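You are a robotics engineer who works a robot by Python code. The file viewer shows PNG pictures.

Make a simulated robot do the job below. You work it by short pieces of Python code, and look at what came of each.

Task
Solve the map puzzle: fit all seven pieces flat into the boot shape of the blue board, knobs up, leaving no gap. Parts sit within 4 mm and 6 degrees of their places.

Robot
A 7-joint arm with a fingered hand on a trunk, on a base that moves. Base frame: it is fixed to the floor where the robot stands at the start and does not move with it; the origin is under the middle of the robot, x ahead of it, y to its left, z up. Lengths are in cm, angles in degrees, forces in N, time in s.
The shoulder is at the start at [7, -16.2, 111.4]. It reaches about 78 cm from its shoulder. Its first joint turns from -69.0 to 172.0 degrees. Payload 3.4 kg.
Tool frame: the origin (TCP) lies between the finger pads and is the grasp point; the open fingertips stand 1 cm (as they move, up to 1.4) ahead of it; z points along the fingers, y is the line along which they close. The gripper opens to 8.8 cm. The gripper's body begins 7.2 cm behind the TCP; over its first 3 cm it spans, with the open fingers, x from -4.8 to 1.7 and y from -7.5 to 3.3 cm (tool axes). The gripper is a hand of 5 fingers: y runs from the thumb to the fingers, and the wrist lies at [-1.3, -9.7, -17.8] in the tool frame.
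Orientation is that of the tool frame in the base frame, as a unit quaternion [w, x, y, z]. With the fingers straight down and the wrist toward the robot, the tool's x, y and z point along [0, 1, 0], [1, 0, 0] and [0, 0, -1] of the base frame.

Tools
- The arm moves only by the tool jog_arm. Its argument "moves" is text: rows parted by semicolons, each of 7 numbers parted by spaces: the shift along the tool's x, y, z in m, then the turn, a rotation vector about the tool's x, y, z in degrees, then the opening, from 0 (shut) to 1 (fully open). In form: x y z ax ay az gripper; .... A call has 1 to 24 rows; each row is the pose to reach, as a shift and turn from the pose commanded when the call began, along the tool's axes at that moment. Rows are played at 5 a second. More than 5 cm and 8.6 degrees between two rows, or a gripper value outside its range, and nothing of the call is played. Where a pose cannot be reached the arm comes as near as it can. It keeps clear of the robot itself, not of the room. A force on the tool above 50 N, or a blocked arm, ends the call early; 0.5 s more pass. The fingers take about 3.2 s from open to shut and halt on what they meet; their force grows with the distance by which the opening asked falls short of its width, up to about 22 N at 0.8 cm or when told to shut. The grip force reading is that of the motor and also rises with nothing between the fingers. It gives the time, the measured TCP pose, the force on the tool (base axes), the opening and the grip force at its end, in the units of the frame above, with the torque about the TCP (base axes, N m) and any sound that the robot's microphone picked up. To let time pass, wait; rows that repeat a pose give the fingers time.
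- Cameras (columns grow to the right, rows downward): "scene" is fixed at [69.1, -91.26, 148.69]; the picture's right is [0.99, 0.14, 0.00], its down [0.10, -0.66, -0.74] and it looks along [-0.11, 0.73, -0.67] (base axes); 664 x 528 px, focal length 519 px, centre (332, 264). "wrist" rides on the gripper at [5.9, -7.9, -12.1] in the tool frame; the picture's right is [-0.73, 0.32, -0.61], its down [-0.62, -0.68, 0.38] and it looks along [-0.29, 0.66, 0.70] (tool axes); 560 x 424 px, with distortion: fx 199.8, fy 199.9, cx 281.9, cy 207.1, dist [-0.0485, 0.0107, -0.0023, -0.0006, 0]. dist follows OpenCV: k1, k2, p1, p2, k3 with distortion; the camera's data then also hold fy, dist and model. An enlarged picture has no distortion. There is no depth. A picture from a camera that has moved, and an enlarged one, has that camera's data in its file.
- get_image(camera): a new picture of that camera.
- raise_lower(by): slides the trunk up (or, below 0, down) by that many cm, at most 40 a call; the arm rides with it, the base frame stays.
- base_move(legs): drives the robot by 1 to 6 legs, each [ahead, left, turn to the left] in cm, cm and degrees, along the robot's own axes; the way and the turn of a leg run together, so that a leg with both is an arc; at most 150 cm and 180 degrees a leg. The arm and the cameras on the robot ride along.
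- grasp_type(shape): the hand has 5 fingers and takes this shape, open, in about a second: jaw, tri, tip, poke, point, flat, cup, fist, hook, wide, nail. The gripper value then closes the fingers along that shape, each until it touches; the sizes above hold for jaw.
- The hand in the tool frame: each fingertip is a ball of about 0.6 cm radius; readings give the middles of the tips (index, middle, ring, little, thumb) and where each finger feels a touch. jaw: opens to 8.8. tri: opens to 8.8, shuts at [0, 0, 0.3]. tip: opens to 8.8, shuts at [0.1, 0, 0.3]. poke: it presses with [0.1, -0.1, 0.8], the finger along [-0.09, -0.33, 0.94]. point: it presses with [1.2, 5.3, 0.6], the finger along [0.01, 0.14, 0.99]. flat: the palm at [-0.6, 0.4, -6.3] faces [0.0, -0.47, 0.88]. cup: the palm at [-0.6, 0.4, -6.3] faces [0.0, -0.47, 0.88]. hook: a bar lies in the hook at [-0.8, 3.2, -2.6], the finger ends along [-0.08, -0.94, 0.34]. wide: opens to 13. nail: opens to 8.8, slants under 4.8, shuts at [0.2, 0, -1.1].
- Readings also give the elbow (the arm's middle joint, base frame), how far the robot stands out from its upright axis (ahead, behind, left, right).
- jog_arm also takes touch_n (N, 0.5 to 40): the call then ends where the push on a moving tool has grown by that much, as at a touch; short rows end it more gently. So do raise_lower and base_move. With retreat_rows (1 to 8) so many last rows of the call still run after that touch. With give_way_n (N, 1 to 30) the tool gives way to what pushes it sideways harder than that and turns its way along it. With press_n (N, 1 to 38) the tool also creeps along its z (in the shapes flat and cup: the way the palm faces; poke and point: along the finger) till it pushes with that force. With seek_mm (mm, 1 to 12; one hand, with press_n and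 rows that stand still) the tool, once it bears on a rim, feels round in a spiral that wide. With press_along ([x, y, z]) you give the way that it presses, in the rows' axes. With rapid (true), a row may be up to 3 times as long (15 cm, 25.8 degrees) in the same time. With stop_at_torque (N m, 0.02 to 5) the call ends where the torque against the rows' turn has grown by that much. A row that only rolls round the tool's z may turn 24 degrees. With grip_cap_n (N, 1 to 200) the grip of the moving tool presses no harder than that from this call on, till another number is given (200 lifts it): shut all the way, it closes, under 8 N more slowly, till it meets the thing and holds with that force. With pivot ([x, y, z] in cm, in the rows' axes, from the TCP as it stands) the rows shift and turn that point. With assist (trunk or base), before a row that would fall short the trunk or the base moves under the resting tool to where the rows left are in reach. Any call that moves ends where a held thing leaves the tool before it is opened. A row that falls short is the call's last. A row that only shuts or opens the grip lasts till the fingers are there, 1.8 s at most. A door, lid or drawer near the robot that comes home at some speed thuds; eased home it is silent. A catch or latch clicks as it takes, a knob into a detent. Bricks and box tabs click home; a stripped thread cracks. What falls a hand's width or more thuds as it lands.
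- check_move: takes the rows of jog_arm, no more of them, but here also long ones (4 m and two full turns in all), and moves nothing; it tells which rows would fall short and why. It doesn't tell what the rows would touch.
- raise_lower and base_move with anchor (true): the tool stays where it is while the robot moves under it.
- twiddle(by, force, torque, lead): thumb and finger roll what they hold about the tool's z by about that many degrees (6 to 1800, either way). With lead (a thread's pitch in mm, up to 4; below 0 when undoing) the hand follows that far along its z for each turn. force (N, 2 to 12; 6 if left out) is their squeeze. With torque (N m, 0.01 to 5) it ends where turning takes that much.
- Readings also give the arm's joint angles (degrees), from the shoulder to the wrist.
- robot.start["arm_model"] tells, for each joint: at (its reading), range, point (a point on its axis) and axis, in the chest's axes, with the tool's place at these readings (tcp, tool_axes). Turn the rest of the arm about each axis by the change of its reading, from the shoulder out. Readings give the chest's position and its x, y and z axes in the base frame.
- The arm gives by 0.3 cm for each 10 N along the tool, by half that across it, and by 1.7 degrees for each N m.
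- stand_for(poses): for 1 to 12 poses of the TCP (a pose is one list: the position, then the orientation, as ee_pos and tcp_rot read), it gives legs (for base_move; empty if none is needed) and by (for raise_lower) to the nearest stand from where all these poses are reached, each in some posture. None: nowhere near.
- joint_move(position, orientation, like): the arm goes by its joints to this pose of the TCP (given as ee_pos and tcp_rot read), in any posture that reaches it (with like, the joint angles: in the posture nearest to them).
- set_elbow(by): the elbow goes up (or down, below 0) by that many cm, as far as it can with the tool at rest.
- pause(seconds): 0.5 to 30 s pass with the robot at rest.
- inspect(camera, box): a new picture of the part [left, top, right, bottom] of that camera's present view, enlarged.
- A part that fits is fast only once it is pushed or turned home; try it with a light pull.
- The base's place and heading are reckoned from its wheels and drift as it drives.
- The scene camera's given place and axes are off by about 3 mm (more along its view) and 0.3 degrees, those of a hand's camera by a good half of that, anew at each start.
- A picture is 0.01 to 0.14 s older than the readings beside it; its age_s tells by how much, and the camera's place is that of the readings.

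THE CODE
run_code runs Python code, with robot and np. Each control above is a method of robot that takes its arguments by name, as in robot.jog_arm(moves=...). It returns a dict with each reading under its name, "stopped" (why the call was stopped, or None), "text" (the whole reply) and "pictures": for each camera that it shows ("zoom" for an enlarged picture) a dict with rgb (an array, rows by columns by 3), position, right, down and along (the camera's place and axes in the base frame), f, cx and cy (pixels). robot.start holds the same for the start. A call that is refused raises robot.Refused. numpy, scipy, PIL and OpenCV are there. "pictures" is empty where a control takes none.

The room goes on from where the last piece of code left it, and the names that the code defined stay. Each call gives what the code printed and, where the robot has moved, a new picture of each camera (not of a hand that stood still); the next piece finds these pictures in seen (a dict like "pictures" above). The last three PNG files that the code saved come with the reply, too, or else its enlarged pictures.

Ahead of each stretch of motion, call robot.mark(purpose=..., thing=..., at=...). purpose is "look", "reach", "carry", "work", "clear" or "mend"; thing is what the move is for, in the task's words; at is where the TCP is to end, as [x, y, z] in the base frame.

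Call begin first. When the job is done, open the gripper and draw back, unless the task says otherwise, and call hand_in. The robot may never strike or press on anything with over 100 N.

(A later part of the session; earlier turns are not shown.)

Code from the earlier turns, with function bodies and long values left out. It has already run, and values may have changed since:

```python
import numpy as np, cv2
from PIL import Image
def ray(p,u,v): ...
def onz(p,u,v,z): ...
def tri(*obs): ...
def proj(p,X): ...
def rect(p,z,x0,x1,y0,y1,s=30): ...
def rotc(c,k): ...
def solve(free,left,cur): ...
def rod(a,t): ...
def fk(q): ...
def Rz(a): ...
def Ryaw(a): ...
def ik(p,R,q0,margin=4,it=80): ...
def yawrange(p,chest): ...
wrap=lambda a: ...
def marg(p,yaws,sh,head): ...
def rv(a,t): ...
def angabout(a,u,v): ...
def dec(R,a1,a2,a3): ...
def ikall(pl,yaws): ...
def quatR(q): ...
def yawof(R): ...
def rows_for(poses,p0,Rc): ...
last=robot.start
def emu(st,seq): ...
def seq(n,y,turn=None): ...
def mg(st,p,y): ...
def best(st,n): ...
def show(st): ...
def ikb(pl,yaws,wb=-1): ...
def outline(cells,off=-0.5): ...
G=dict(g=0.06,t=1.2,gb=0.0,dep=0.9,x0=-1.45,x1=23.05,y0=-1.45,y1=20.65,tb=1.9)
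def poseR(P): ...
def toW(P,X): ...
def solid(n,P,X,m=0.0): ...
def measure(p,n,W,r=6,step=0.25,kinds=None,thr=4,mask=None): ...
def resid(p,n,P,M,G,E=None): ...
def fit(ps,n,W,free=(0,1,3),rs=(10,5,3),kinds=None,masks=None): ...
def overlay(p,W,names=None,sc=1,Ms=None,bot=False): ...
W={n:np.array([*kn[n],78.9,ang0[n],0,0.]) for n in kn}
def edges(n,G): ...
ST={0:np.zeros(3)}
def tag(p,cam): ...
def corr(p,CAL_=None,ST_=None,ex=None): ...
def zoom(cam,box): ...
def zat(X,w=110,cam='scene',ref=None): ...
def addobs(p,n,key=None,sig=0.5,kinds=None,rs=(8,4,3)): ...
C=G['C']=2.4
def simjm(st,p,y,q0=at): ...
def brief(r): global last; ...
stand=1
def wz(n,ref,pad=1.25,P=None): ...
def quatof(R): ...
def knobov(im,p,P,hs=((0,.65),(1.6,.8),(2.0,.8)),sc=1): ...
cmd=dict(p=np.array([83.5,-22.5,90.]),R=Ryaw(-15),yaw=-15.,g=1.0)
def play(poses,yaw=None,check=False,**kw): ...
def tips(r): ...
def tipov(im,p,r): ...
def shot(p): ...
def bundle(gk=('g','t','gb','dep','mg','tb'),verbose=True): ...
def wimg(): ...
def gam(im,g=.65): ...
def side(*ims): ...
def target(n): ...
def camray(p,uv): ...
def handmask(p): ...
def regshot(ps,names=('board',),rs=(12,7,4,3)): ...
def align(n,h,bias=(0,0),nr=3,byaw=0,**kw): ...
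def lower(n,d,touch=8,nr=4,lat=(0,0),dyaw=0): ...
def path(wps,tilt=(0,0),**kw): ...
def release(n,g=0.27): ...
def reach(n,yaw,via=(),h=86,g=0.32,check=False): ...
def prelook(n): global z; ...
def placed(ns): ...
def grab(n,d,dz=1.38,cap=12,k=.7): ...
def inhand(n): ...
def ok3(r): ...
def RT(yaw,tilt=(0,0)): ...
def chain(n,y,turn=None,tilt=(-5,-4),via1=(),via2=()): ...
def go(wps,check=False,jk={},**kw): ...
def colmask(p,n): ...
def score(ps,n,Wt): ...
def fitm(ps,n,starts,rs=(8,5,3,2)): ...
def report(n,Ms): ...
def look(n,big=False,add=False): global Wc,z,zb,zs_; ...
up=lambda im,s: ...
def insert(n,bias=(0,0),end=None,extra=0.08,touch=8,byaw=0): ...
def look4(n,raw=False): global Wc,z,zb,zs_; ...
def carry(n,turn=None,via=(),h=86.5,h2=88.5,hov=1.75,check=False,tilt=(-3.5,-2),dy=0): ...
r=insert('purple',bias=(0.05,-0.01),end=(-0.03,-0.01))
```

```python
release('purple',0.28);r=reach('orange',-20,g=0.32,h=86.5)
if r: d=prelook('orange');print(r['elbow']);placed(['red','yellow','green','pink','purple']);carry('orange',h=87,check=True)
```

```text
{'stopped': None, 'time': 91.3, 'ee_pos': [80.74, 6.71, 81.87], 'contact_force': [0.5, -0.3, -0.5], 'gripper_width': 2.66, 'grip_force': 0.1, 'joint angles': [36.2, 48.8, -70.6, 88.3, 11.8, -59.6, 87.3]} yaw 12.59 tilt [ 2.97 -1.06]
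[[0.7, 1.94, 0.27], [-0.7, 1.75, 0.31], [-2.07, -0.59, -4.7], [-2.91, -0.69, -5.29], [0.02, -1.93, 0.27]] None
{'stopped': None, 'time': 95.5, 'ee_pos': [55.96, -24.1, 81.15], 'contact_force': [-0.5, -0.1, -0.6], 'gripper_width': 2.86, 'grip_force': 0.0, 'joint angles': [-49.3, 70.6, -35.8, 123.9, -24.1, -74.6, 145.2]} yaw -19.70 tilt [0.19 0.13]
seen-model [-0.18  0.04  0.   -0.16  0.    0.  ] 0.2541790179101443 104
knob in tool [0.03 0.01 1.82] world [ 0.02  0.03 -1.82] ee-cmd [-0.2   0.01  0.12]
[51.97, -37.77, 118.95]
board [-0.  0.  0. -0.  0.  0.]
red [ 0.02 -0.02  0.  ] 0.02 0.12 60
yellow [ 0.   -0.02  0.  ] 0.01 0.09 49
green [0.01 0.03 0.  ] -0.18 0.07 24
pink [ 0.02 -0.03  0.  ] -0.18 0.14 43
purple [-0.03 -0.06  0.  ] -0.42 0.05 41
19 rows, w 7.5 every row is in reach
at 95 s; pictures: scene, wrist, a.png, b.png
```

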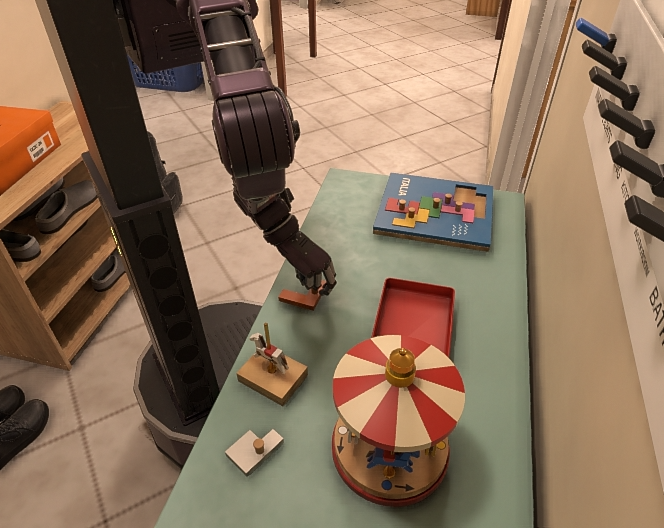

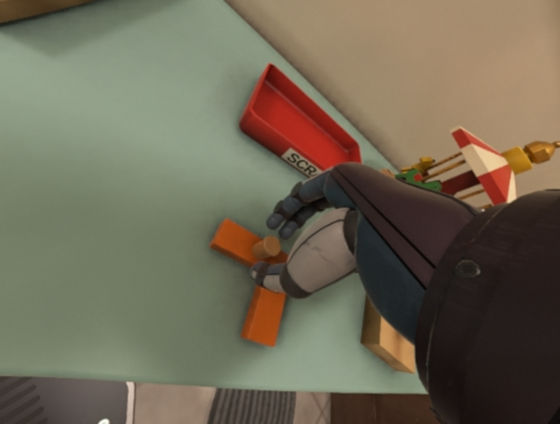

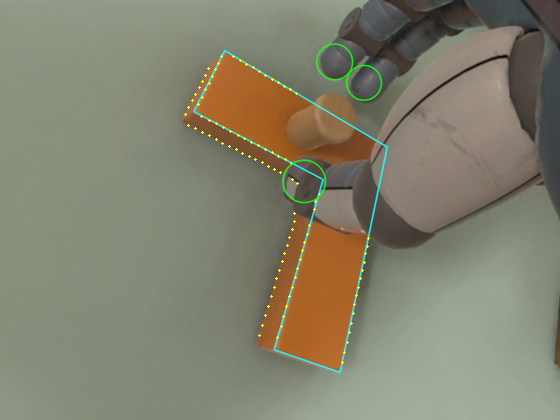

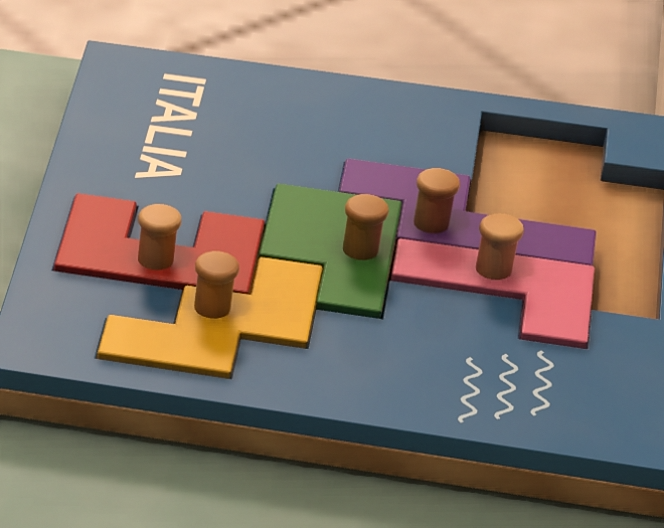

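```python
r=grab('orange',d)
if ok3(r):
    r=carry('orange',h=87,hov=1.9)
    if r:look('orange',big=True,add=True);inhand('orange')
```

```text
{'stopped': None, 'time': 97.8, 'ee_pos': [56.16, -24.12, 80.66], 'contact_force': [-0.4, 0.1, 0.8], 'gripper_width': 0.78, 'grip_force': 9.9, 'joint angles': [-48.7, 69.9, -35.9, 122.8, -24.1, -73.9, 144.8]} yaw -19.70 tilt [0.19 0.13]
[[0.66, 1.08, 0.31], [-0.72, 0.74, 0.31], [-2.03, -0.6, -5.08], [-3.04, -0.64, -5.62], [0.12, -0.88, 0.28]] [[0.46, 0.56, 0.28], [-0.41, 0.54, 0.45], None, None, [-0.09, -0.46, 0.23]]
{'stopped': None, 'time': 102.2, 'ee_pos': [86.19, 8.27, 83.99], 'contact_force': [-0.3, -1.0, -0.7], 'gripper_width': 0.63, 'grip_force': 12.1, 'joint angles': [38.6, 46.5, -52.9, 57.8, 95.7, -37.0, -52.8]} yaw 75.98 tilt [2.79 3.  ]
[[0.67, 0.95, 0.29], [-0.77, 0.61, 0.34], [-2.05, -0.41, -5.47], [-3.12, -0.49, -5.83], [0.03, -0.78, 0.19]] [[0.48, 0.68, 0.28], [-0.48, 0.46, 0.45], None, None, [0.02, -0.47, 0.25]]
shot [ 0.09  0.07 -0.06  0.12  0.05  0.02] 0.2 [106, 60]
board in scene [ 0.03 -0.02  0.    0.09  0.    0.  ]
  174.2 [86.18  8.31 82.75 85.13  0.13  0.08]
  174.2 [86.18  8.31 82.75 85.13  0.12  0.07]
  174.2 [86.18  8.31 82.75 85.13  0.13  0.07]
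orange [86.18  8.31 82.75 85.13  0.13  0.08] [116, 98] | bottom off (board axes) [-0.08 -0.02  2.04] dyaw 1.45
in hand [ 0.06 -0.04  1.24] [3.49 2.09 0.01] ee-cmd [0.06 0.05 0.04]
at 102 s; pictures: scene, wrist, a.png
```

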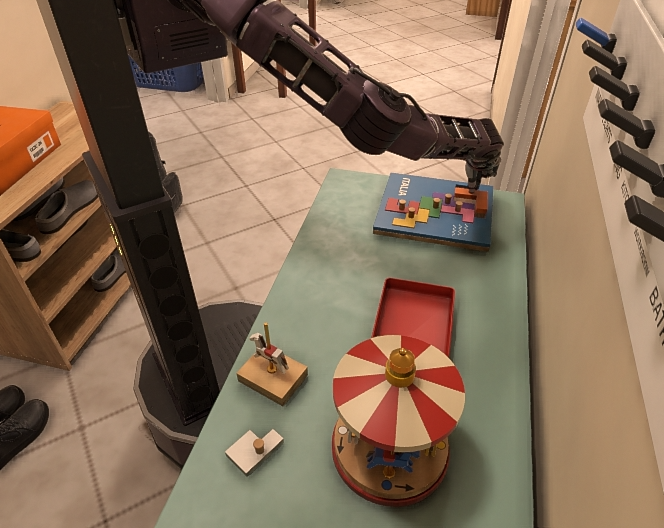

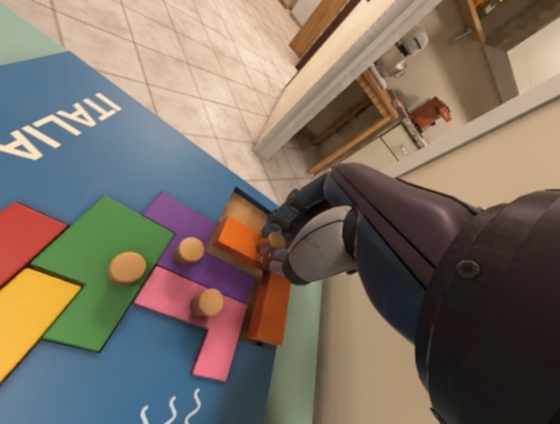

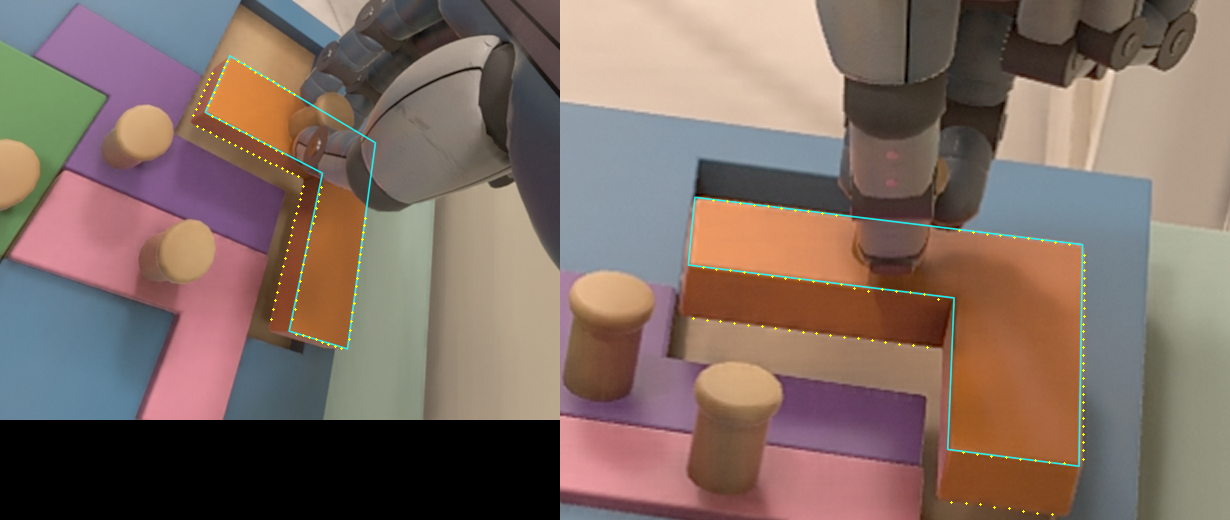

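```python
r=align('orange',G['t']+0.14,bias=(-0.02,0.07));print(r['fingertips']);look4('orange');inhand('orange')
```

```text
shift [ 0.06  0.09 -0.77] turn [-0.13 -0.07 -1.45]
{'stopped': None, 'time': 103.2, 'ee_pos': [86.22, 8.42, 83.25], 'contact_force': [0.2, -0.7, 0.4], 'gripper_width': 0.63, 'grip_force': 12.1, 'joint angles': [38.2, 45.7, -53.1, 57.0, 94.7, -35.4, -51.6]} yaw 74.70 tilt [3.05 2.94]
[[0.67, 0.95, 0.29], [-0.77, 0.61, 0.34], [-2.05, -0.41, -5.47], [-3.12, -0.49, -5.83], [0.03, -0.78, 0.19]]
shot [ 0.08  0.04 -0.04  0.05 -0.03  0.07] 0.17 [115, 47]
board in scene [ 0.02 -0.01  0.    0.07  0.    0.  ]
score 166.4489581287252 0.28147327977436576
6dof [86.2   8.5  82.02 83.96 -0.01 -0.16] 167.79306039143233
orange [86.2   8.5  82.02 84.07  0.    0.  ] [107, 92] | bottom off (board axes) [-0.08  0.16  1.31] dyaw 0.39
in hand [ 0.09 -0.01  1.23] [ 3.65  2.17 -0.  ] ee-cmd [0.03 0.11 0.07]
at 103 s; pictures: scene, wrist, a.png
```

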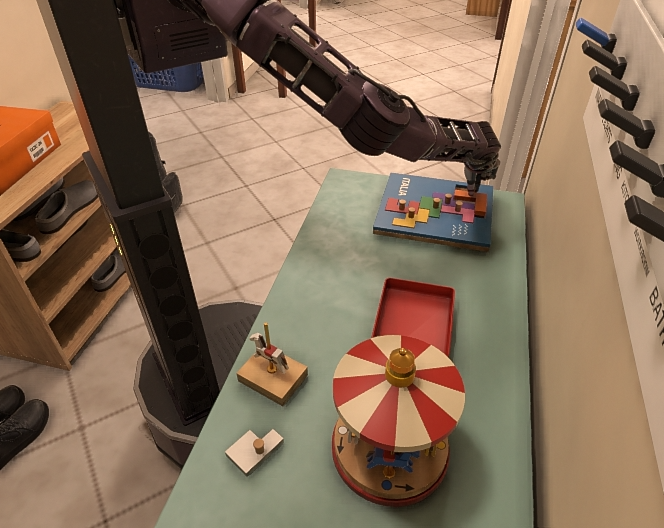

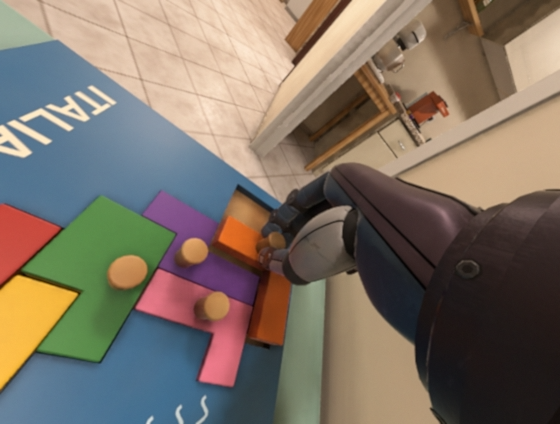

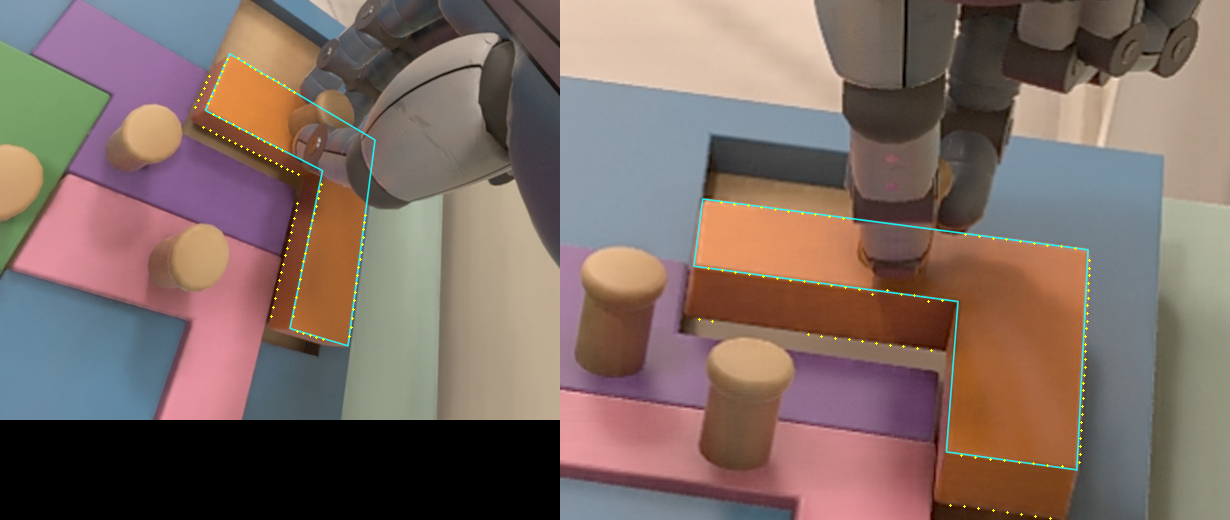

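```python
r=insert('orange',bias=(-0.01,0.05),end=(0,-0.06));look4('orange',True)
```

```text
shift [ 0.06 -0.11 -1.39] turn [ 0.    0.   -0.39]
{'stopped': None, 'time': 104.8, 'ee_pos': [86.28, 8.19, 81.93], 'contact_force': [0.2, 0.3, 3.2], 'gripper_width': 0.46, 'grip_force': 12.1, 'joint angles': [37.5, 43.7, -51.8, 53.1, 96.4, -35.2, -55.5]} yaw 74.13 tilt [3.07 2.92]
shot [ 0.09  0.07 -0.05  0.08 -0.07 -0.05] 0.14 [111, 49]
board in scene [ 0.02 -0.01  0.    0.08  0.    0.  ]
score 109.98070142151138 0.19276493866739286
6dof [86.3   8.26 80.77 83.7   0.13 -0.22] 111.35376615445986
orange [86.3   8.26 80.77 83.71  0.    0.  ] [65, 55] | bottom off (board axes) [ 0.05 -0.07  0.06] dyaw 0.03
at 105 s; pictures: scene, wrist, a.png
```

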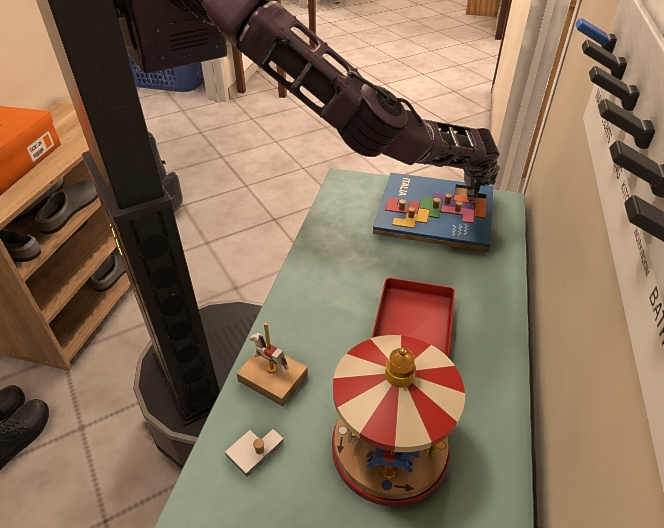

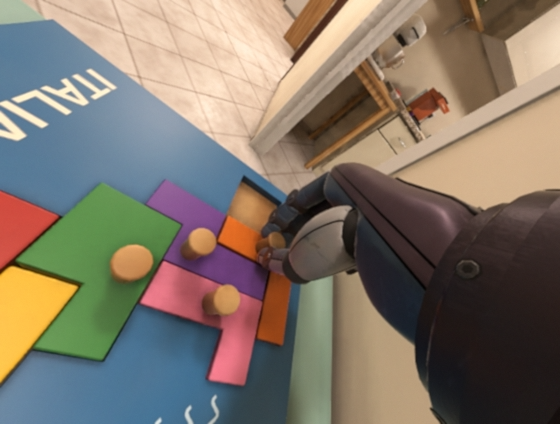

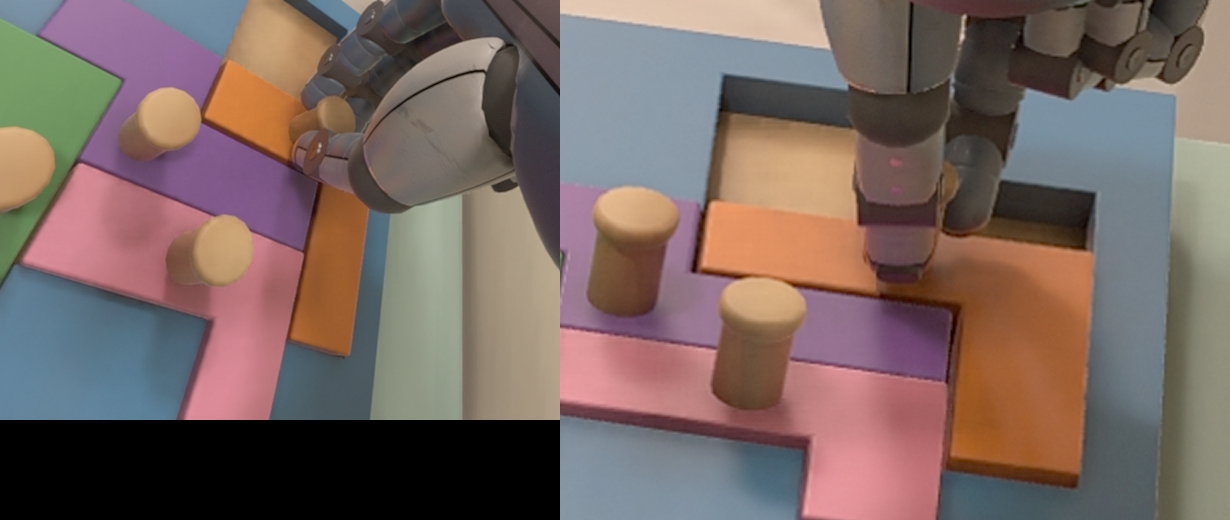

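```python
T=target('white');res=[];yy=np.array([52,58,65])
for bx in (22,25,28,31):
  for by in (-6,-10,-14,-18,-22):
    for hd in (-10,0,10,20,30,40):
      for h in (112,117,122,128.4):
        st=(bx,by,hd,h)
        m=np.minimum.reduce([mg(st,[*W['white'][:2],80.7],yy),mg(st,[*W['white'][:2],96],yy),mg(st,[*T[:2],82],yy-62),mg(st,[*T[:2],88],yy-62)])
        res.append((round(float(m.max()),1),st,m.round(0)))
for bx in (25,28,31):
  for h in (112,117,122,128.4): print(max([r_ for r_ in res if r_[1][0]==bx and r_[1][3]==h],key=lambda r:r[0]))
```

```text
(5.4, (25, -6, 0, 112), array([-2.,  3.,  5.]))
(5.2, (25, -6, 10, 117), array([1., 3., 5.]))
(6.1, (25, -6, 10, 122), array([1., 4., 6.]))
(-0.9, (25, -6, 20, 128.4), array([-1., -1., -4.]))
(7.7, (28, -6, 0, 112), array([7., 8., 5.]))
(9.5, (28, -6, 0, 117), array([3., 6., 9.]))
(3.4, (28, -6, 0, 122), array([-7., -2.,  3.]))
(2.5, (28, -6, 10, 128.4), array([-3., -0.,  3.]))
(6.1, (31, -10, 0, 112), array([1., 4., 6.]))
(8.9, (31, -6, 0, 117), array([8., 9., 7.]))
(9.7, (31, -6, 0, 122), array([ 5.,  8., 10.]))
(-0.5, (31, -6, 10, 128.4), array([-1., -0., -2.]))
at 105 s; pictures: none, as the robot has not moved
```

```python
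yy=np.array([45,52,58,65,75])
for st in [(28,-6,0,117),(28,-6,5,117),(28,-5,5,115),(29,-7,5,118),(27,-6,8,118),(24,-3,-10,117),(24,-3,-10,128.4),(22,-20,0,128.4),(20,-25,10,128.4),(20,-28,20,128.4),(18,-30,39,128.4),(20,-22,10,128.4)]:
    print(st,'pick',mg(st,[*W['white'][:2],80.7],yy).round(0),mg(st,[*W['white'][:2],96],yy).round(0),'place',mg(st,[*T[:2],82],yy-62).round(0),mg(st,[*T[:2],88],yy-62).round(0))
def emu2(st,s):
    bx,by,hd,h=st;dh=39.4-hd;c=np.array([24.1,-3,128.4])
    ps=[(Rz(dh)@(np.array(p)-[bx,by,h])+c,Rz(dh)@R,0.3) for p,R in s]
    print(st,robot.check_move(moves=rows_for([(cmd['p']+[0,0,6],cmd['R'],.3)]+ps,cmd['p'],cmd['R']))['text'].split('\n')[0][:200])
wx,wy=W['white'][:2]
for y in (56,64):
    s=[([60,-28,97],RT(y)),([wx,wy,96],RT(y)),([wx,wy,80.7],RT(y)),([wx,wy,96],RT(y)),([57,-35,96],RT(y))]
    s2=[([*T[:2],88],RT(y-62)),([*T[:2],82],RT(y-62,(-3.5,-2))),([*T[:2],82],RT(y-68,(-6,-4))),([*T[:2],82],RT(y-55,(-1,0)))]
    for st in [(28,-6,0,117),(28,-6,5,117),(29,-7,5,118)]:emu2(st,s+s2)
    for st in [(20,-25,10,128.4),(20,-22,10,128.4)]:emu2(st,s)
```

```text
(28, -6, 0, 117) pick [14. 13. 12. 13. 13.] [11. 13. 13. 10.  6.] place [-2.  3.  6.  9. 13.] [ 4.  7. 10. 13. 16.]
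(28, -6, 5, 117) pick [18. 13.  9.  6.  6.] [3. 5. 7. 9. 5.] place [ 9. 12. 15. 17. 21.] [10. 13. 16. 18. 22.]
(28, -5, 5, 115) pick [21. 18. 14.  9.  2.] [2. 4. 5. 5. 1.] place [11. 14. 17. 20. 23.] [12. 14. 17. 20. 24.]
(29, -7, 5, 118) pick [16. 14. 10.  8.  5.] [2. 4. 5. 7. 5.] place [ 7. 11. 13. 16. 19.] [ 9. 12. 14. 17. 21.]
(27, -6, 8, 118) pick [20. 15.  9.  8.  5.] [-0.  2.  4.  6.  5.] place [ 9. 13. 15. 18. 21.] [13. 16. 18. 21. 25.]
(24, -3, -10, 117) pick [22. 17. 14. 10.  3.] [ 5.  3.  2. -1. -6.] place [-18. -15. -12. -10.  -9.] [-14. -13. -13. -11. -10.]
(24, -3, -10, 128.4) pick [  1.  -3.  -6. -10. -15.] [22. 17. 14. 10.  3.] place [-39. -36. -33. -31. -29.] [-27. -23. -21. -19. -17.]
(22, -20, 0, 128.4) pick [48. 46. 42. 37. 33.] [22. 20. 22. 20. 21.] place [-82. -78. -75. -72. -68.] [-72. -67. -64. -61. -57.]
(20, -25, 10, 128.4) pick [34. 34. 37. 40. 39.] [16. 17. 15. 16. 13.] place [-92. -88. -84. -81. -77.] [-82. -77. -74. -70. -66.]
(20, -28, 20, 128.4) pick [25. 24. 24. 24. 24.] [13. 11.  9. 10.  7.] place [-89. -84. -81. -77. -73.] [-78. -74. -70. -66. -62.]
(18, -30, 39, 128.4) pick [19. 20. 17. 17. 16.] [6. 7. 6. 3. 3.] place [-75. -71. -67. -64. -60.] [-65. -60. -56. -53. -48.]
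(20, -22, 10, 128.4) pick [31. 32. 34. 38. 34.] [16. 15. 13. 14. 13.] place [-82. -78. -74. -71. -67.] [-71. -67. -64. -60. -56.]
(28, -6, 0, 117) would fall short: row 9 (row 9: joint 2 at its end (1 is at the shoulder); short by 0.0 cm and 3.0 degrees; another posture of the arm reaches the last pose; with assist the robot looks for a place fr
(28, -6, 5, 117) every row is in reach
(29, -7, 5, 118) would fall short: row 7 (row 7: joint 4 at its end (1 is at the shoulder); short by 46.8 cm and 53.0 degrees; another posture of the arm reaches the last pose; with assist the robot looks for a place 
(20, -25, 10, 128.4) every row is in reach
(20, -22, 10, 128.4) every row is in reach
(28, -6, 0, 117) every row is in reach
(28, -6, 5, 117) every row is in reach
(29, -7, 5, 118) every row is in reach
(20, -25, 10, 128.4) every row is in reach
(20, -22, 10, 128.4) every row is in reach
at 105 s; pictures: scene, wrist
```

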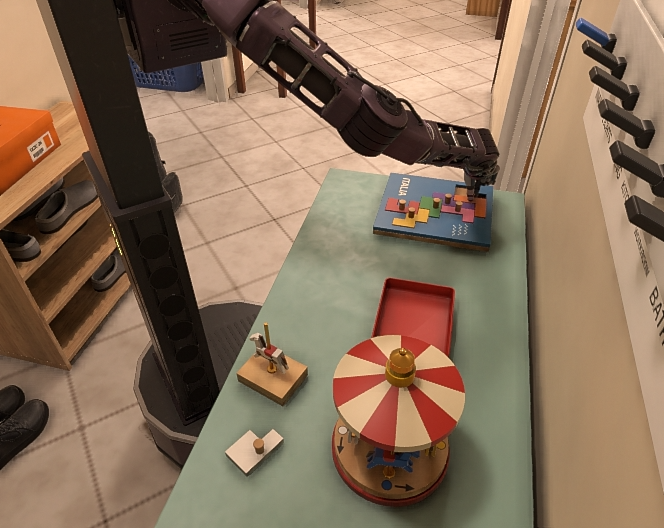

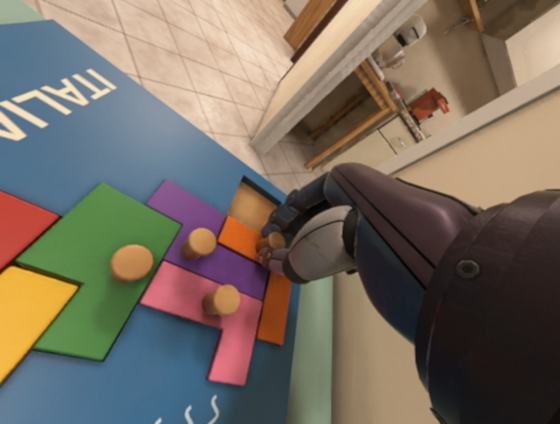

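```python
emu2((28,-6,4,128.4),[([58,-33,97],RT(55)),([wx,wy,97],RT(57))])
wp=[[*cmd['p'][:2],88,cmd['yaw']],[65,-8,97,88]]
go(wp,check=True)
release('orange',0.27)
robot.mark(purpose='reach',thing='white puzzle piece',at=[float(wx),float(wy),80.7])
r=go(wp,g=0.34,gfrac=(.4,.9),rad=2.2)
if r:
    r=robot.base_move(legs=[[2.56,-4.3,-35.4]]);brief(r);print(r['robot x, y, heading'],r['chest position'],r['elbow'])
    placed(['red','yellow','green','pink','purple','orange'])
```

```text
(28, -6, 4, 128.4) every row is in reach
13 rows, w 7.5 every row is in reach
{'stopped': None, 'time': 106.3, 'ee_pos': [86.29, 8.06, 81.91], 'contact_force': [0.4, -0.2, 0.2], 'gripper_width': 2.35, 'grip_force': 0.0, 'joint angles': [37.4, 43.6, -51.8, 53.0, 96.4, -35.2, -55.6]} yaw 74.13 tilt [2.95 2.94]
[[0.68, 1.83, 0.31], [-0.77, 1.74, 0.26], [-2.14, -0.63, -4.78], [-3.12, -0.62, -5.38], [0.05, -1.72, 0.31]] None
{'stopped': None, 'time': 109.5, 'ee_pos': [64.9, -8.16, 97.08], 'contact_force': [0.4, 0.7, -0.9], 'gripper_width': 2.82, 'grip_force': 0.1, 'joint angles': [20.3, 103.6, -65.7, 129.0, 100.0, -13.1, -39.4]} yaw 87.94 tilt [ 0.11 -0.  ]
{'stopped': None, 'time': 111.7, 'ee_pos': [58.75, -33.55, 97.08], 'contact_force': [0.2, 0.2, 0.1], 'gripper_width': 2.82, 'grip_force': 0.1, 'joint angles': [20.3, 103.6, -65.7, 129.0, 99.9, -13.0, -39.3]} yaw 52.91 tilt [ 0.11 -0.04]
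[27.74, -5.87, 4.6] [27.96, -6.19, 128.5] [38.13, -52.13, 132.99]
board [0.01 0.   0.   0.02 0.   0.  ]
red [ 0.01 -0.01  0.  ] -0.01 0.15 60
yellow [ 0.01 -0.02  0.  ] 0.03 0.1 49
green [0.01 0.03 0.  ] -0.36 0.05 24
pink [ 0.02 -0.02  0.  ] -0.15 0.11 35
purple [-0.03 -0.06  0.  ] -0.33 0.05 21
orange [ 0.02 -0.02  0.  ] 0.21 0.06 54
at 112 s; pictures: scene, wrist, b.png
```

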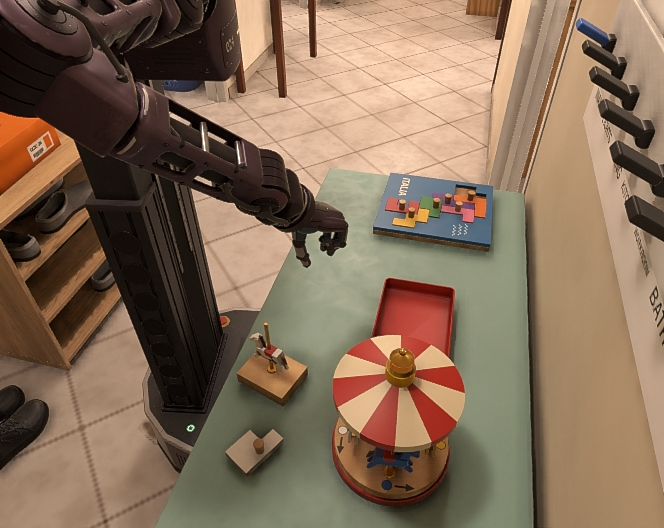

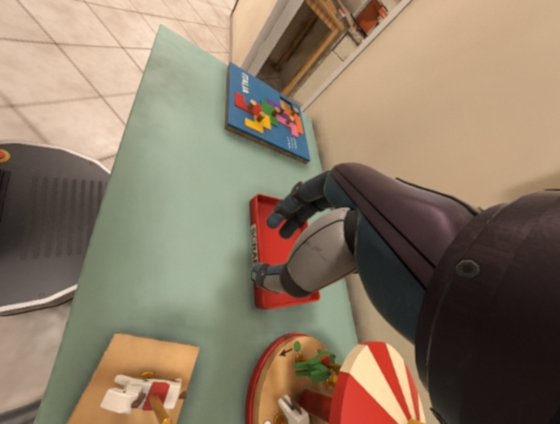

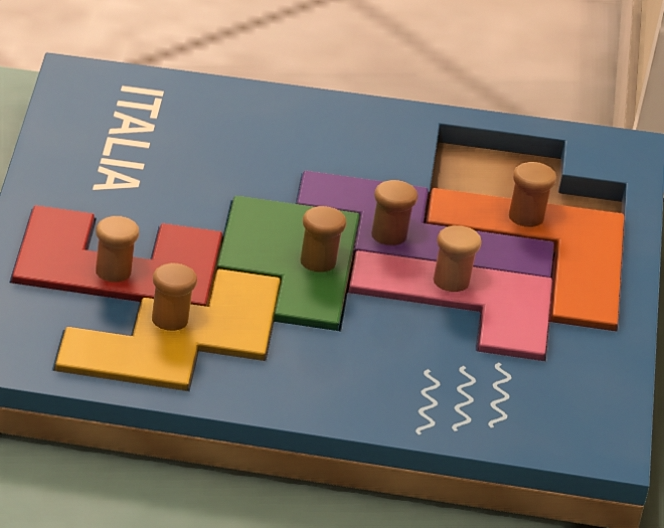

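```python
cmd.update(p=np.array(last['ee_pos']),yaw=53.0,R=Ryaw(53.0))
Wc=wimg();zb=handmask(wz('board',Wc,1.1));Wt=dict(W);Ms,e=fit([zb],'board',Wt,rs=(14,8,4,3),kinds=['otop','obot']);print(Wt['board']-W['board'],e,len(Ms[0]));Bnew=Wt['board'].copy()
Image.fromarray(overlay(zb,Wt,['board'],Ms=Ms[0])).save('a.png')
def chk(s):print(robot.check_move(moves=rows_for([(np.array(p,float),R,.3) for p,R in s],cmd['p'],cmd['R']))['text'].split('\n')[0][:220])
for dz in (11.4,9,13):
  for y in (52,58,64):
    u=np.array([0,0,dz]);print(dz,y,end=' ')
    chk([([wx,wy,97],RT(y))]+[(u+p,R) for p,R in [([wx,wy,80.7],RT(y)),([wx,wy,96],RT(y)),([57,-35,96],RT(y)),([72,-12,92],RT(y-31)),([*T[:2],88],RT(y-62)),([*T[:2],82],RT(y-62,(-3.5,-2))),([*T[:2],82],RT(y-68,(-6,-4))),([*T[:2],82],RT(y-55,(-1,0)))]])
```

```text
[0.08 0.36 0.   0.09 0.   0.  ] 0.5485178848997763 541
11.4 52 every row is in reach
11.4 58 every row is in reach
11.4 64 every row is in reach
9 52 every row is in reach
9 58 every row is in reach
9 64 every row is in reach
13 52 would fall short: row 5 (row 5: joint 4 at its end (1 is at the shoulder); short by 17.4 cm and 20.0 degrees; another posture of the arm reaches the last pose; with assist the robot looks for a place from which the rows 
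13 58 every row is in reach
13 64 every row is in reach
at 112 s; pictures: scene, wrist, a.png
```

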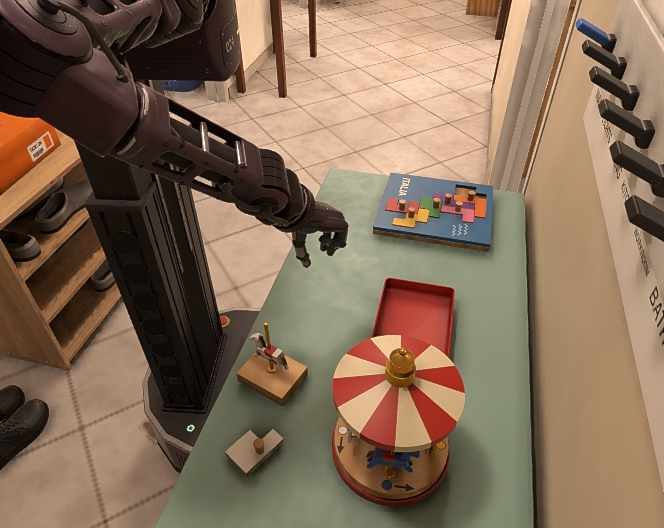

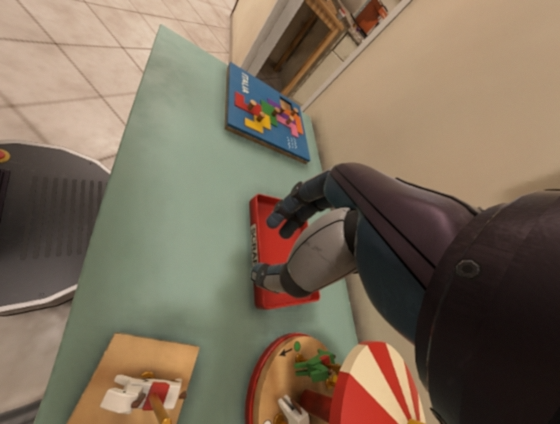

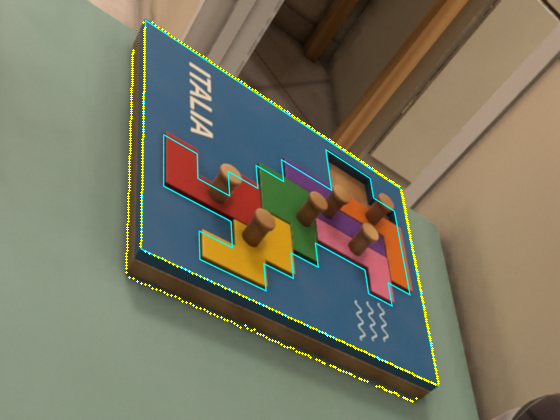

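```python
def shiftworld(dx,dy):
    for k in ST:
        if k!=stand:ST[k]=ST[k]+[dx,dy,0]
    for n in W:W[n]=W[n]+[dx,dy,0,0,0,0]
stand=2;ST[2]=np.zeros(3);shiftworld(0.08,0.3);wx,wy=W['white'][:2]
r=go([[54.5,-43,97,55],[wx,wy,97,58]],rad=4)
if r and not r['stopped']:
    r=robot.raise_lower(by=-10.5);brief(r);cmd['p'][2]-=10.5;print(r['elbow'],r['chest position'])
    d=prelook('white')
```

```text
{'stopped': None, 'time': 114.1, 'ee_pos': [53.6, -56.15, 96.96], 'contact_force': [0.8, -0.5, 0.1], 'gripper_width': 2.82, 'grip_force': 0.0, 'joint angles': [61.8, 107.2, -104.9, 81.5, 153.1, -57.2, -114.3]} yaw 57.59 tilt [ 0.33 -0.1 ]
{'stopped': None, 'time': 115.8, 'ee_pos': [53.53, -56.17, 86.62], 'contact_force': [0.5, -0.5, -0.9], 'gripper_width': 2.82, 'grip_force': 0.0, 'joint angles': [63.6, 107.4, -105.7, 81.4, 152.0, -57.6, -113.5]} yaw 57.59 tilt [ 0.3  -0.21]
[32.28, -52.33, 120.29] [27.82, -6.24, 118.01]
seen-model [ 0.05 -0.08  0.    0.22  0.    0.  ] 0.3140909491733335 113
knob in tool [-0.25  0.03  7.29] world [ 0.26 -0.13 -7.29] ee-cmd [-0.22  0.05  0.12]
at 116 s; pictures: scene, wrist, a.png
```

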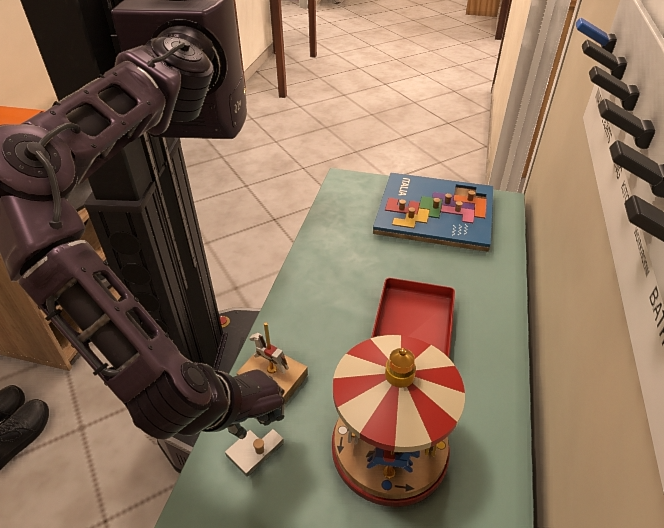

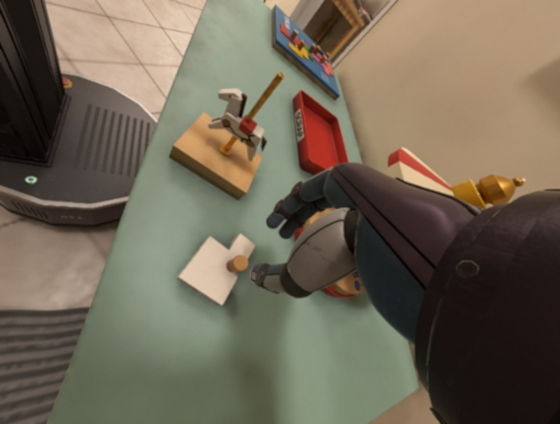

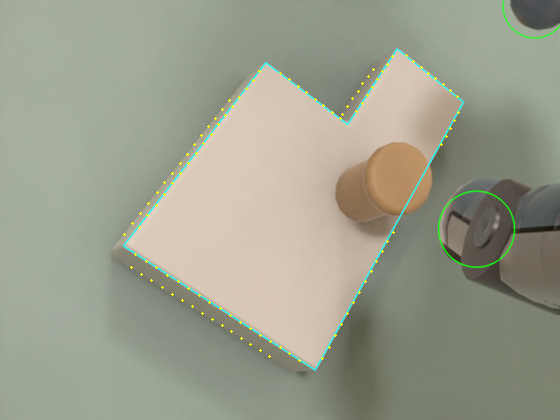

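```python
W['white'][:2]=np.array(last['ee_pos'][:2])+d[:2];wx,wy=W['white'][:2]
r=go([[wx+0.05,wy,W['white'][2]+1.7,58]],v=2.0)
def carryw(check=False,hov=1.9,tilt=(-3.5,-2)):
    n='white';T=target(n);T[:3]+=Rz(W['board'][3])@[0,0.25,hov];y0=cmd['yaw'];yw=y0+wrap(T[3]-W[n][3])
    p=T[:3]-RT(yw,tilt)@[-0.05,0.06,1.35]
    if not check:robot.mark(purpose='carry',thing='white puzzle piece',at=[float(p[0]),float(p[1]),float(p[2]-hov)])
    r=go([[*cmd['p'][:2],97,y0],[57.5,-33,97,y0-5],[p[0],p[1],88.5,yw],[*p,yw]],rad=2.5,check=check,tilt=tilt,v=4.85)
    if r:W[n]=T;print(r['fingertips'],r.get('touch'))
    return r
if r:d=prelook('white');carryw(True)
```

```text
{'stopped': None, 'time': 117.4, 'ee_pos': [53.61, -56.29, 80.99], 'contact_force': [0.1, -0.3, -0.7], 'gripper_width': 2.82, 'grip_force': 0.1, 'joint angles': [66.1, 99.5, -119.3, 74.0, 163.3, -53.5, -125.1]} yaw 57.59 tilt [ 0.3  -0.21]
seen-model [-0.04 -0.23  0.    0.11  0.    0.  ] 0.21041478231738175 85
knob in tool [-0.24 -0.12  1.66] world [ 0.15 -0.24 -1.66] ee-cmd [-0.23  0.01 -0.04]
23 rows, w 7.5 would fall short: row 11, 12, 13 (row 11: joint 4 at its end (1 is at the shoulder); short by 2.1 cm and 2.0 degrees; another posture of the arm reaches the last pose; with assist the robot looks for a place from which the rows are in reach)
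at 117 s; pictures: scene, wrist, a.png
```

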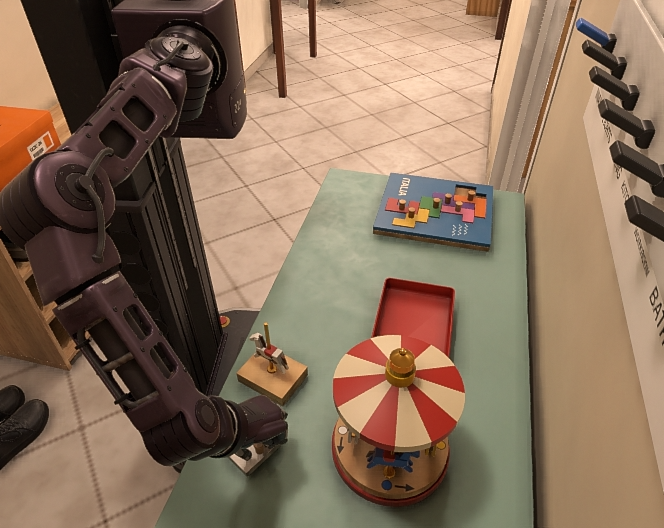

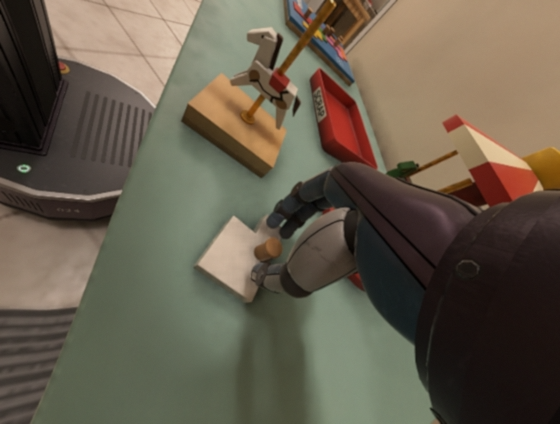

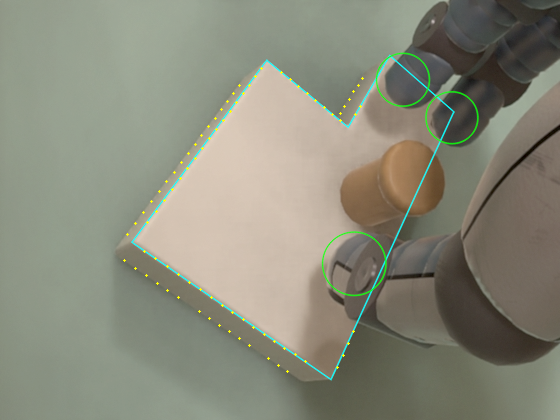

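```python
def carryw(check=False,hov=1.9,tilt=(-3.5,-2)):
    n='white';T=target(n);T[:3]+=Rz(W['board'][3])@[0,0.25,hov];y0=cmd['yaw'];yw=y0+wrap(T[3]-W[n][3])
    p=T[:3]-RT(yw,tilt)@[-0.05,0.06,1.35]
    wps=[[*cmd['p'][:2],96.5,y0],[57,-42,96.5,y0],[66,-30,95,y0-8],[p[0],p[1],89,yw],[*p,yw]]
    if check:
        ps,_=path(wps,rad=2.5,tilt=tilt,v=4.85);t=robot.check_move(moves=rows_for(ps,cmd['p'],cmd['R']))['text'].split('\n')[0];print(len(ps),t);return t.startswith('every')
    robot.mark(purpose='carry',thing='white puzzle piece',at=[float(p[0]),float(p[1]),float(p[2]-hov)])
    r=go(wps,rad=2.5,tilt=tilt,v=4.85)
    if r:W[n]=T;print(r['fingertips'],r.get('touch'))
    return r
if carryw(True):
    r=grab('white',d)
    if ok3(r):
        r=carryw()
        if r:look('white',big=True);inhand('white');Image.fromarray(overlay(zb,W)).save('b.png')
```

```text
23 every row is in reach
{'stopped': None, 'time': 119.6, 'ee_pos': [53.85, -56.47, 80.78], 'contact_force': [0.4, -0.4, 0.6], 'gripper_width': 0.61, 'grip_force': 11.6, 'joint angles': [66.2, 98.6, -120.0, 72.9, 164.4, -53.8, -125.8]} yaw 57.59 tilt [ 0.33 -0.1 ]
[[0.69, 1.07, 0.36], [-0.65, 0.72, 0.28], [-2.06, -0.6, -5.01], [-2.98, -0.73, -5.49], [0.13, -0.86, 0.18]] [[0.59, 0.8, 0.3], [-0.28, 0.51, 0.56], None, None, [0.08, -0.44, 0.07]]
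{'stopped': None, 'time': 125.3, 'ee_pos': [86.55, 11.18, 83.92], 'contact_force': [-0.4, 0.8, -0.6], 'gripper_width': 0.63, 'grip_force': 12.1, 'joint angles': [69.8, -10.8, -93.4, 49.7, 32.6, -70.2, 82.4]} yaw -3.81 tilt [ 3.4  -2.46]
[[0.68, 1.14, 0.28], [-0.77, 0.69, 0.22], [-2.14, -0.35, -5.55], [-3.12, -0.47, -5.94], [0.08, -0.8, 0.26]] [[0.49, 0.74, 0.31], [-0.46, 0.48, 0.4], None, None, [0.01, -0.48, 0.22]]
shot [-0.37 -0.52 -1.79  0.78 -0.22  0.43] 0.18 [92, 30]
board in scene [ 0.01 -0.01  0.    0.05  0.    0.  ]
  73.4 [ 86.39  11.58  82.58 266.25  -3.16   0.4 ]
  66.2 [ 86.97  12.01  82.28 265.79  -3.49   0.21]
  60.5 [ 86.81  11.46  82.65 266.31  -2.83   0.42]
white [ 86.39  11.58  82.58 266.25  -3.16   0.4 ] [37, 56] | bottom off (board axes) [-0.27  0.47  1.88] dyaw 2.57
in hand [ 0.44 -0.27  1.31] [ 3.75 -0.95 -0.1 ] ee-cmd [ 0.05 -0.19 -0.03]
at 125 s; pictures: scene, wrist, a.png, b.png
```

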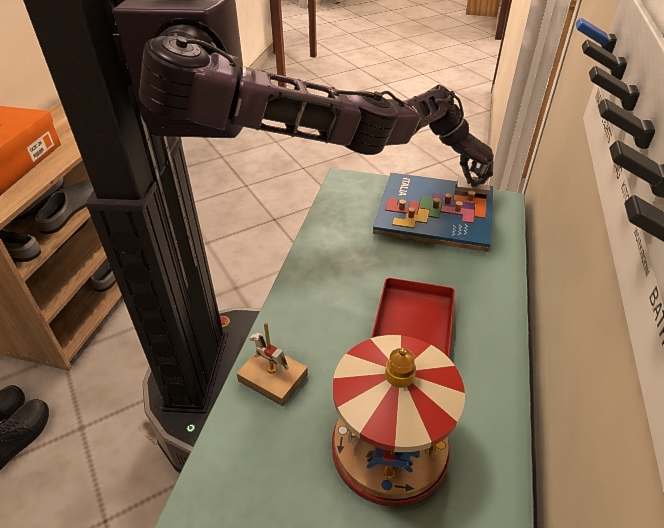

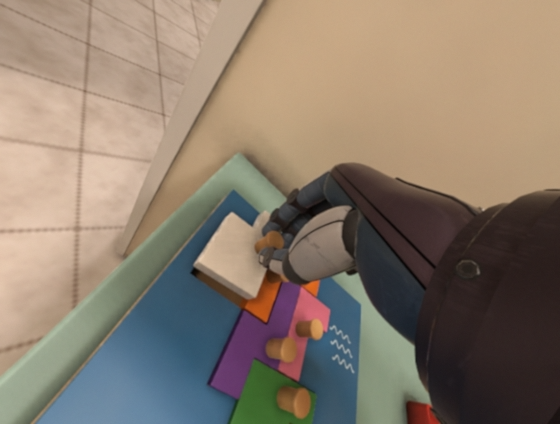

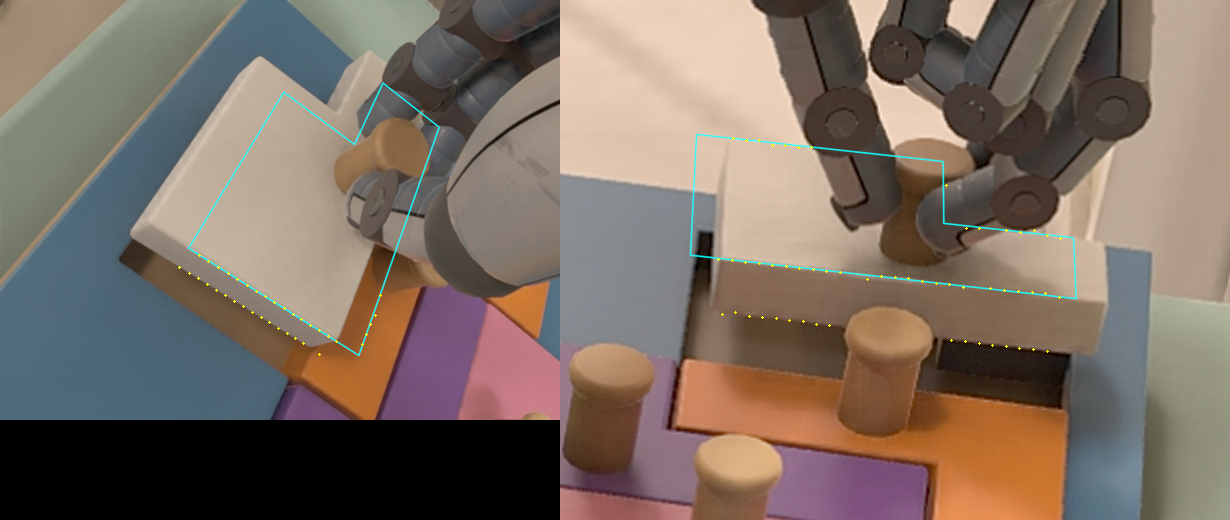

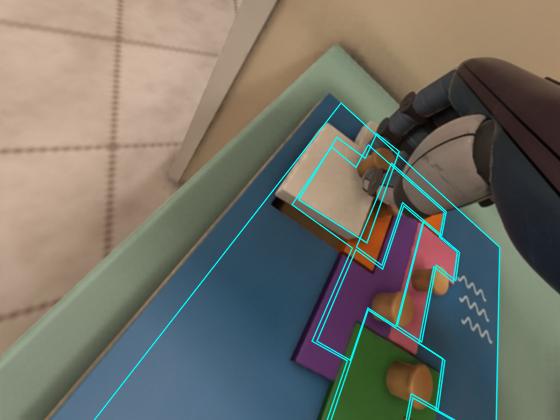

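```python
m=G['mg'];tp=G['t']-G['dep']
Xb=toW(W['board'],np.array([[9*C+m,8*C+m,0],[9*C+m,-m,0],[4*C+.03,6*C-.1,tp],[5*C-.05,5*C-.04,tp],[6*C,8*C,0]]));uvb=np.array([[331,94],[499,247],[294,359],[357,322],[272,202.]])
corr(zb);D=np.array([onz(zb,*u,X[2])-X for u,X in zip(uvb,Xb)]);print(D)
sh=D[[0,2,3,4],:2].mean(0);shiftworld(*sh)
_reg=regshot
def regshot(ps,names=('board','purple','green','pink','orange'),rs=(7,5,4,3)): return _reg(ps,names,rs)
R=quatR(last['tcp_rot']);W['white']=np.array([*(np.array(last['ee_pos'])+R@[0.1,0.1,1.35]),target('white')[3]+1,0,0])
look('white',big=True);inhand('white');Image.fromarray(overlay(zb,W)).save('b.png')
```

```text
[[-0.23 -0.18  0.  ]
 [-0.1   0.25  0.  ]
 [-0.04 -0.01  0.  ]
 [-0.08 -0.15  0.  ]
 [-0.01 -0.08  0.  ]]
shot [ 0.04 -0.1  -0.03 -0.21  0.13  0.17] 0.29 [98, 17, 12, 27, 6, 29, 2, 2, 7]
board in scene [ 0.01 -0.    0.    0.04  0.    0.  ]
  123.7 [ 86.87  11.45  82.58 266.09  -3.03  -0.13]
  123.7 [ 86.87  11.45  82.58 266.08  -3.05  -0.11]
  123.5 [ 86.87  11.45  82.58 266.07  -3.07  -0.08]
white [ 86.87  11.45  82.58 266.09  -3.03  -0.13] [96, 66] | bottom off (board axes) [0.3  0.52 1.87] dyaw 2.40
in hand [0.35 0.22 1.34] [ 3.23 -0.78 -0.09] ee-cmd [ 0.05 -0.19 -0.03]
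at 125 s; pictures: a.png, b.png
```

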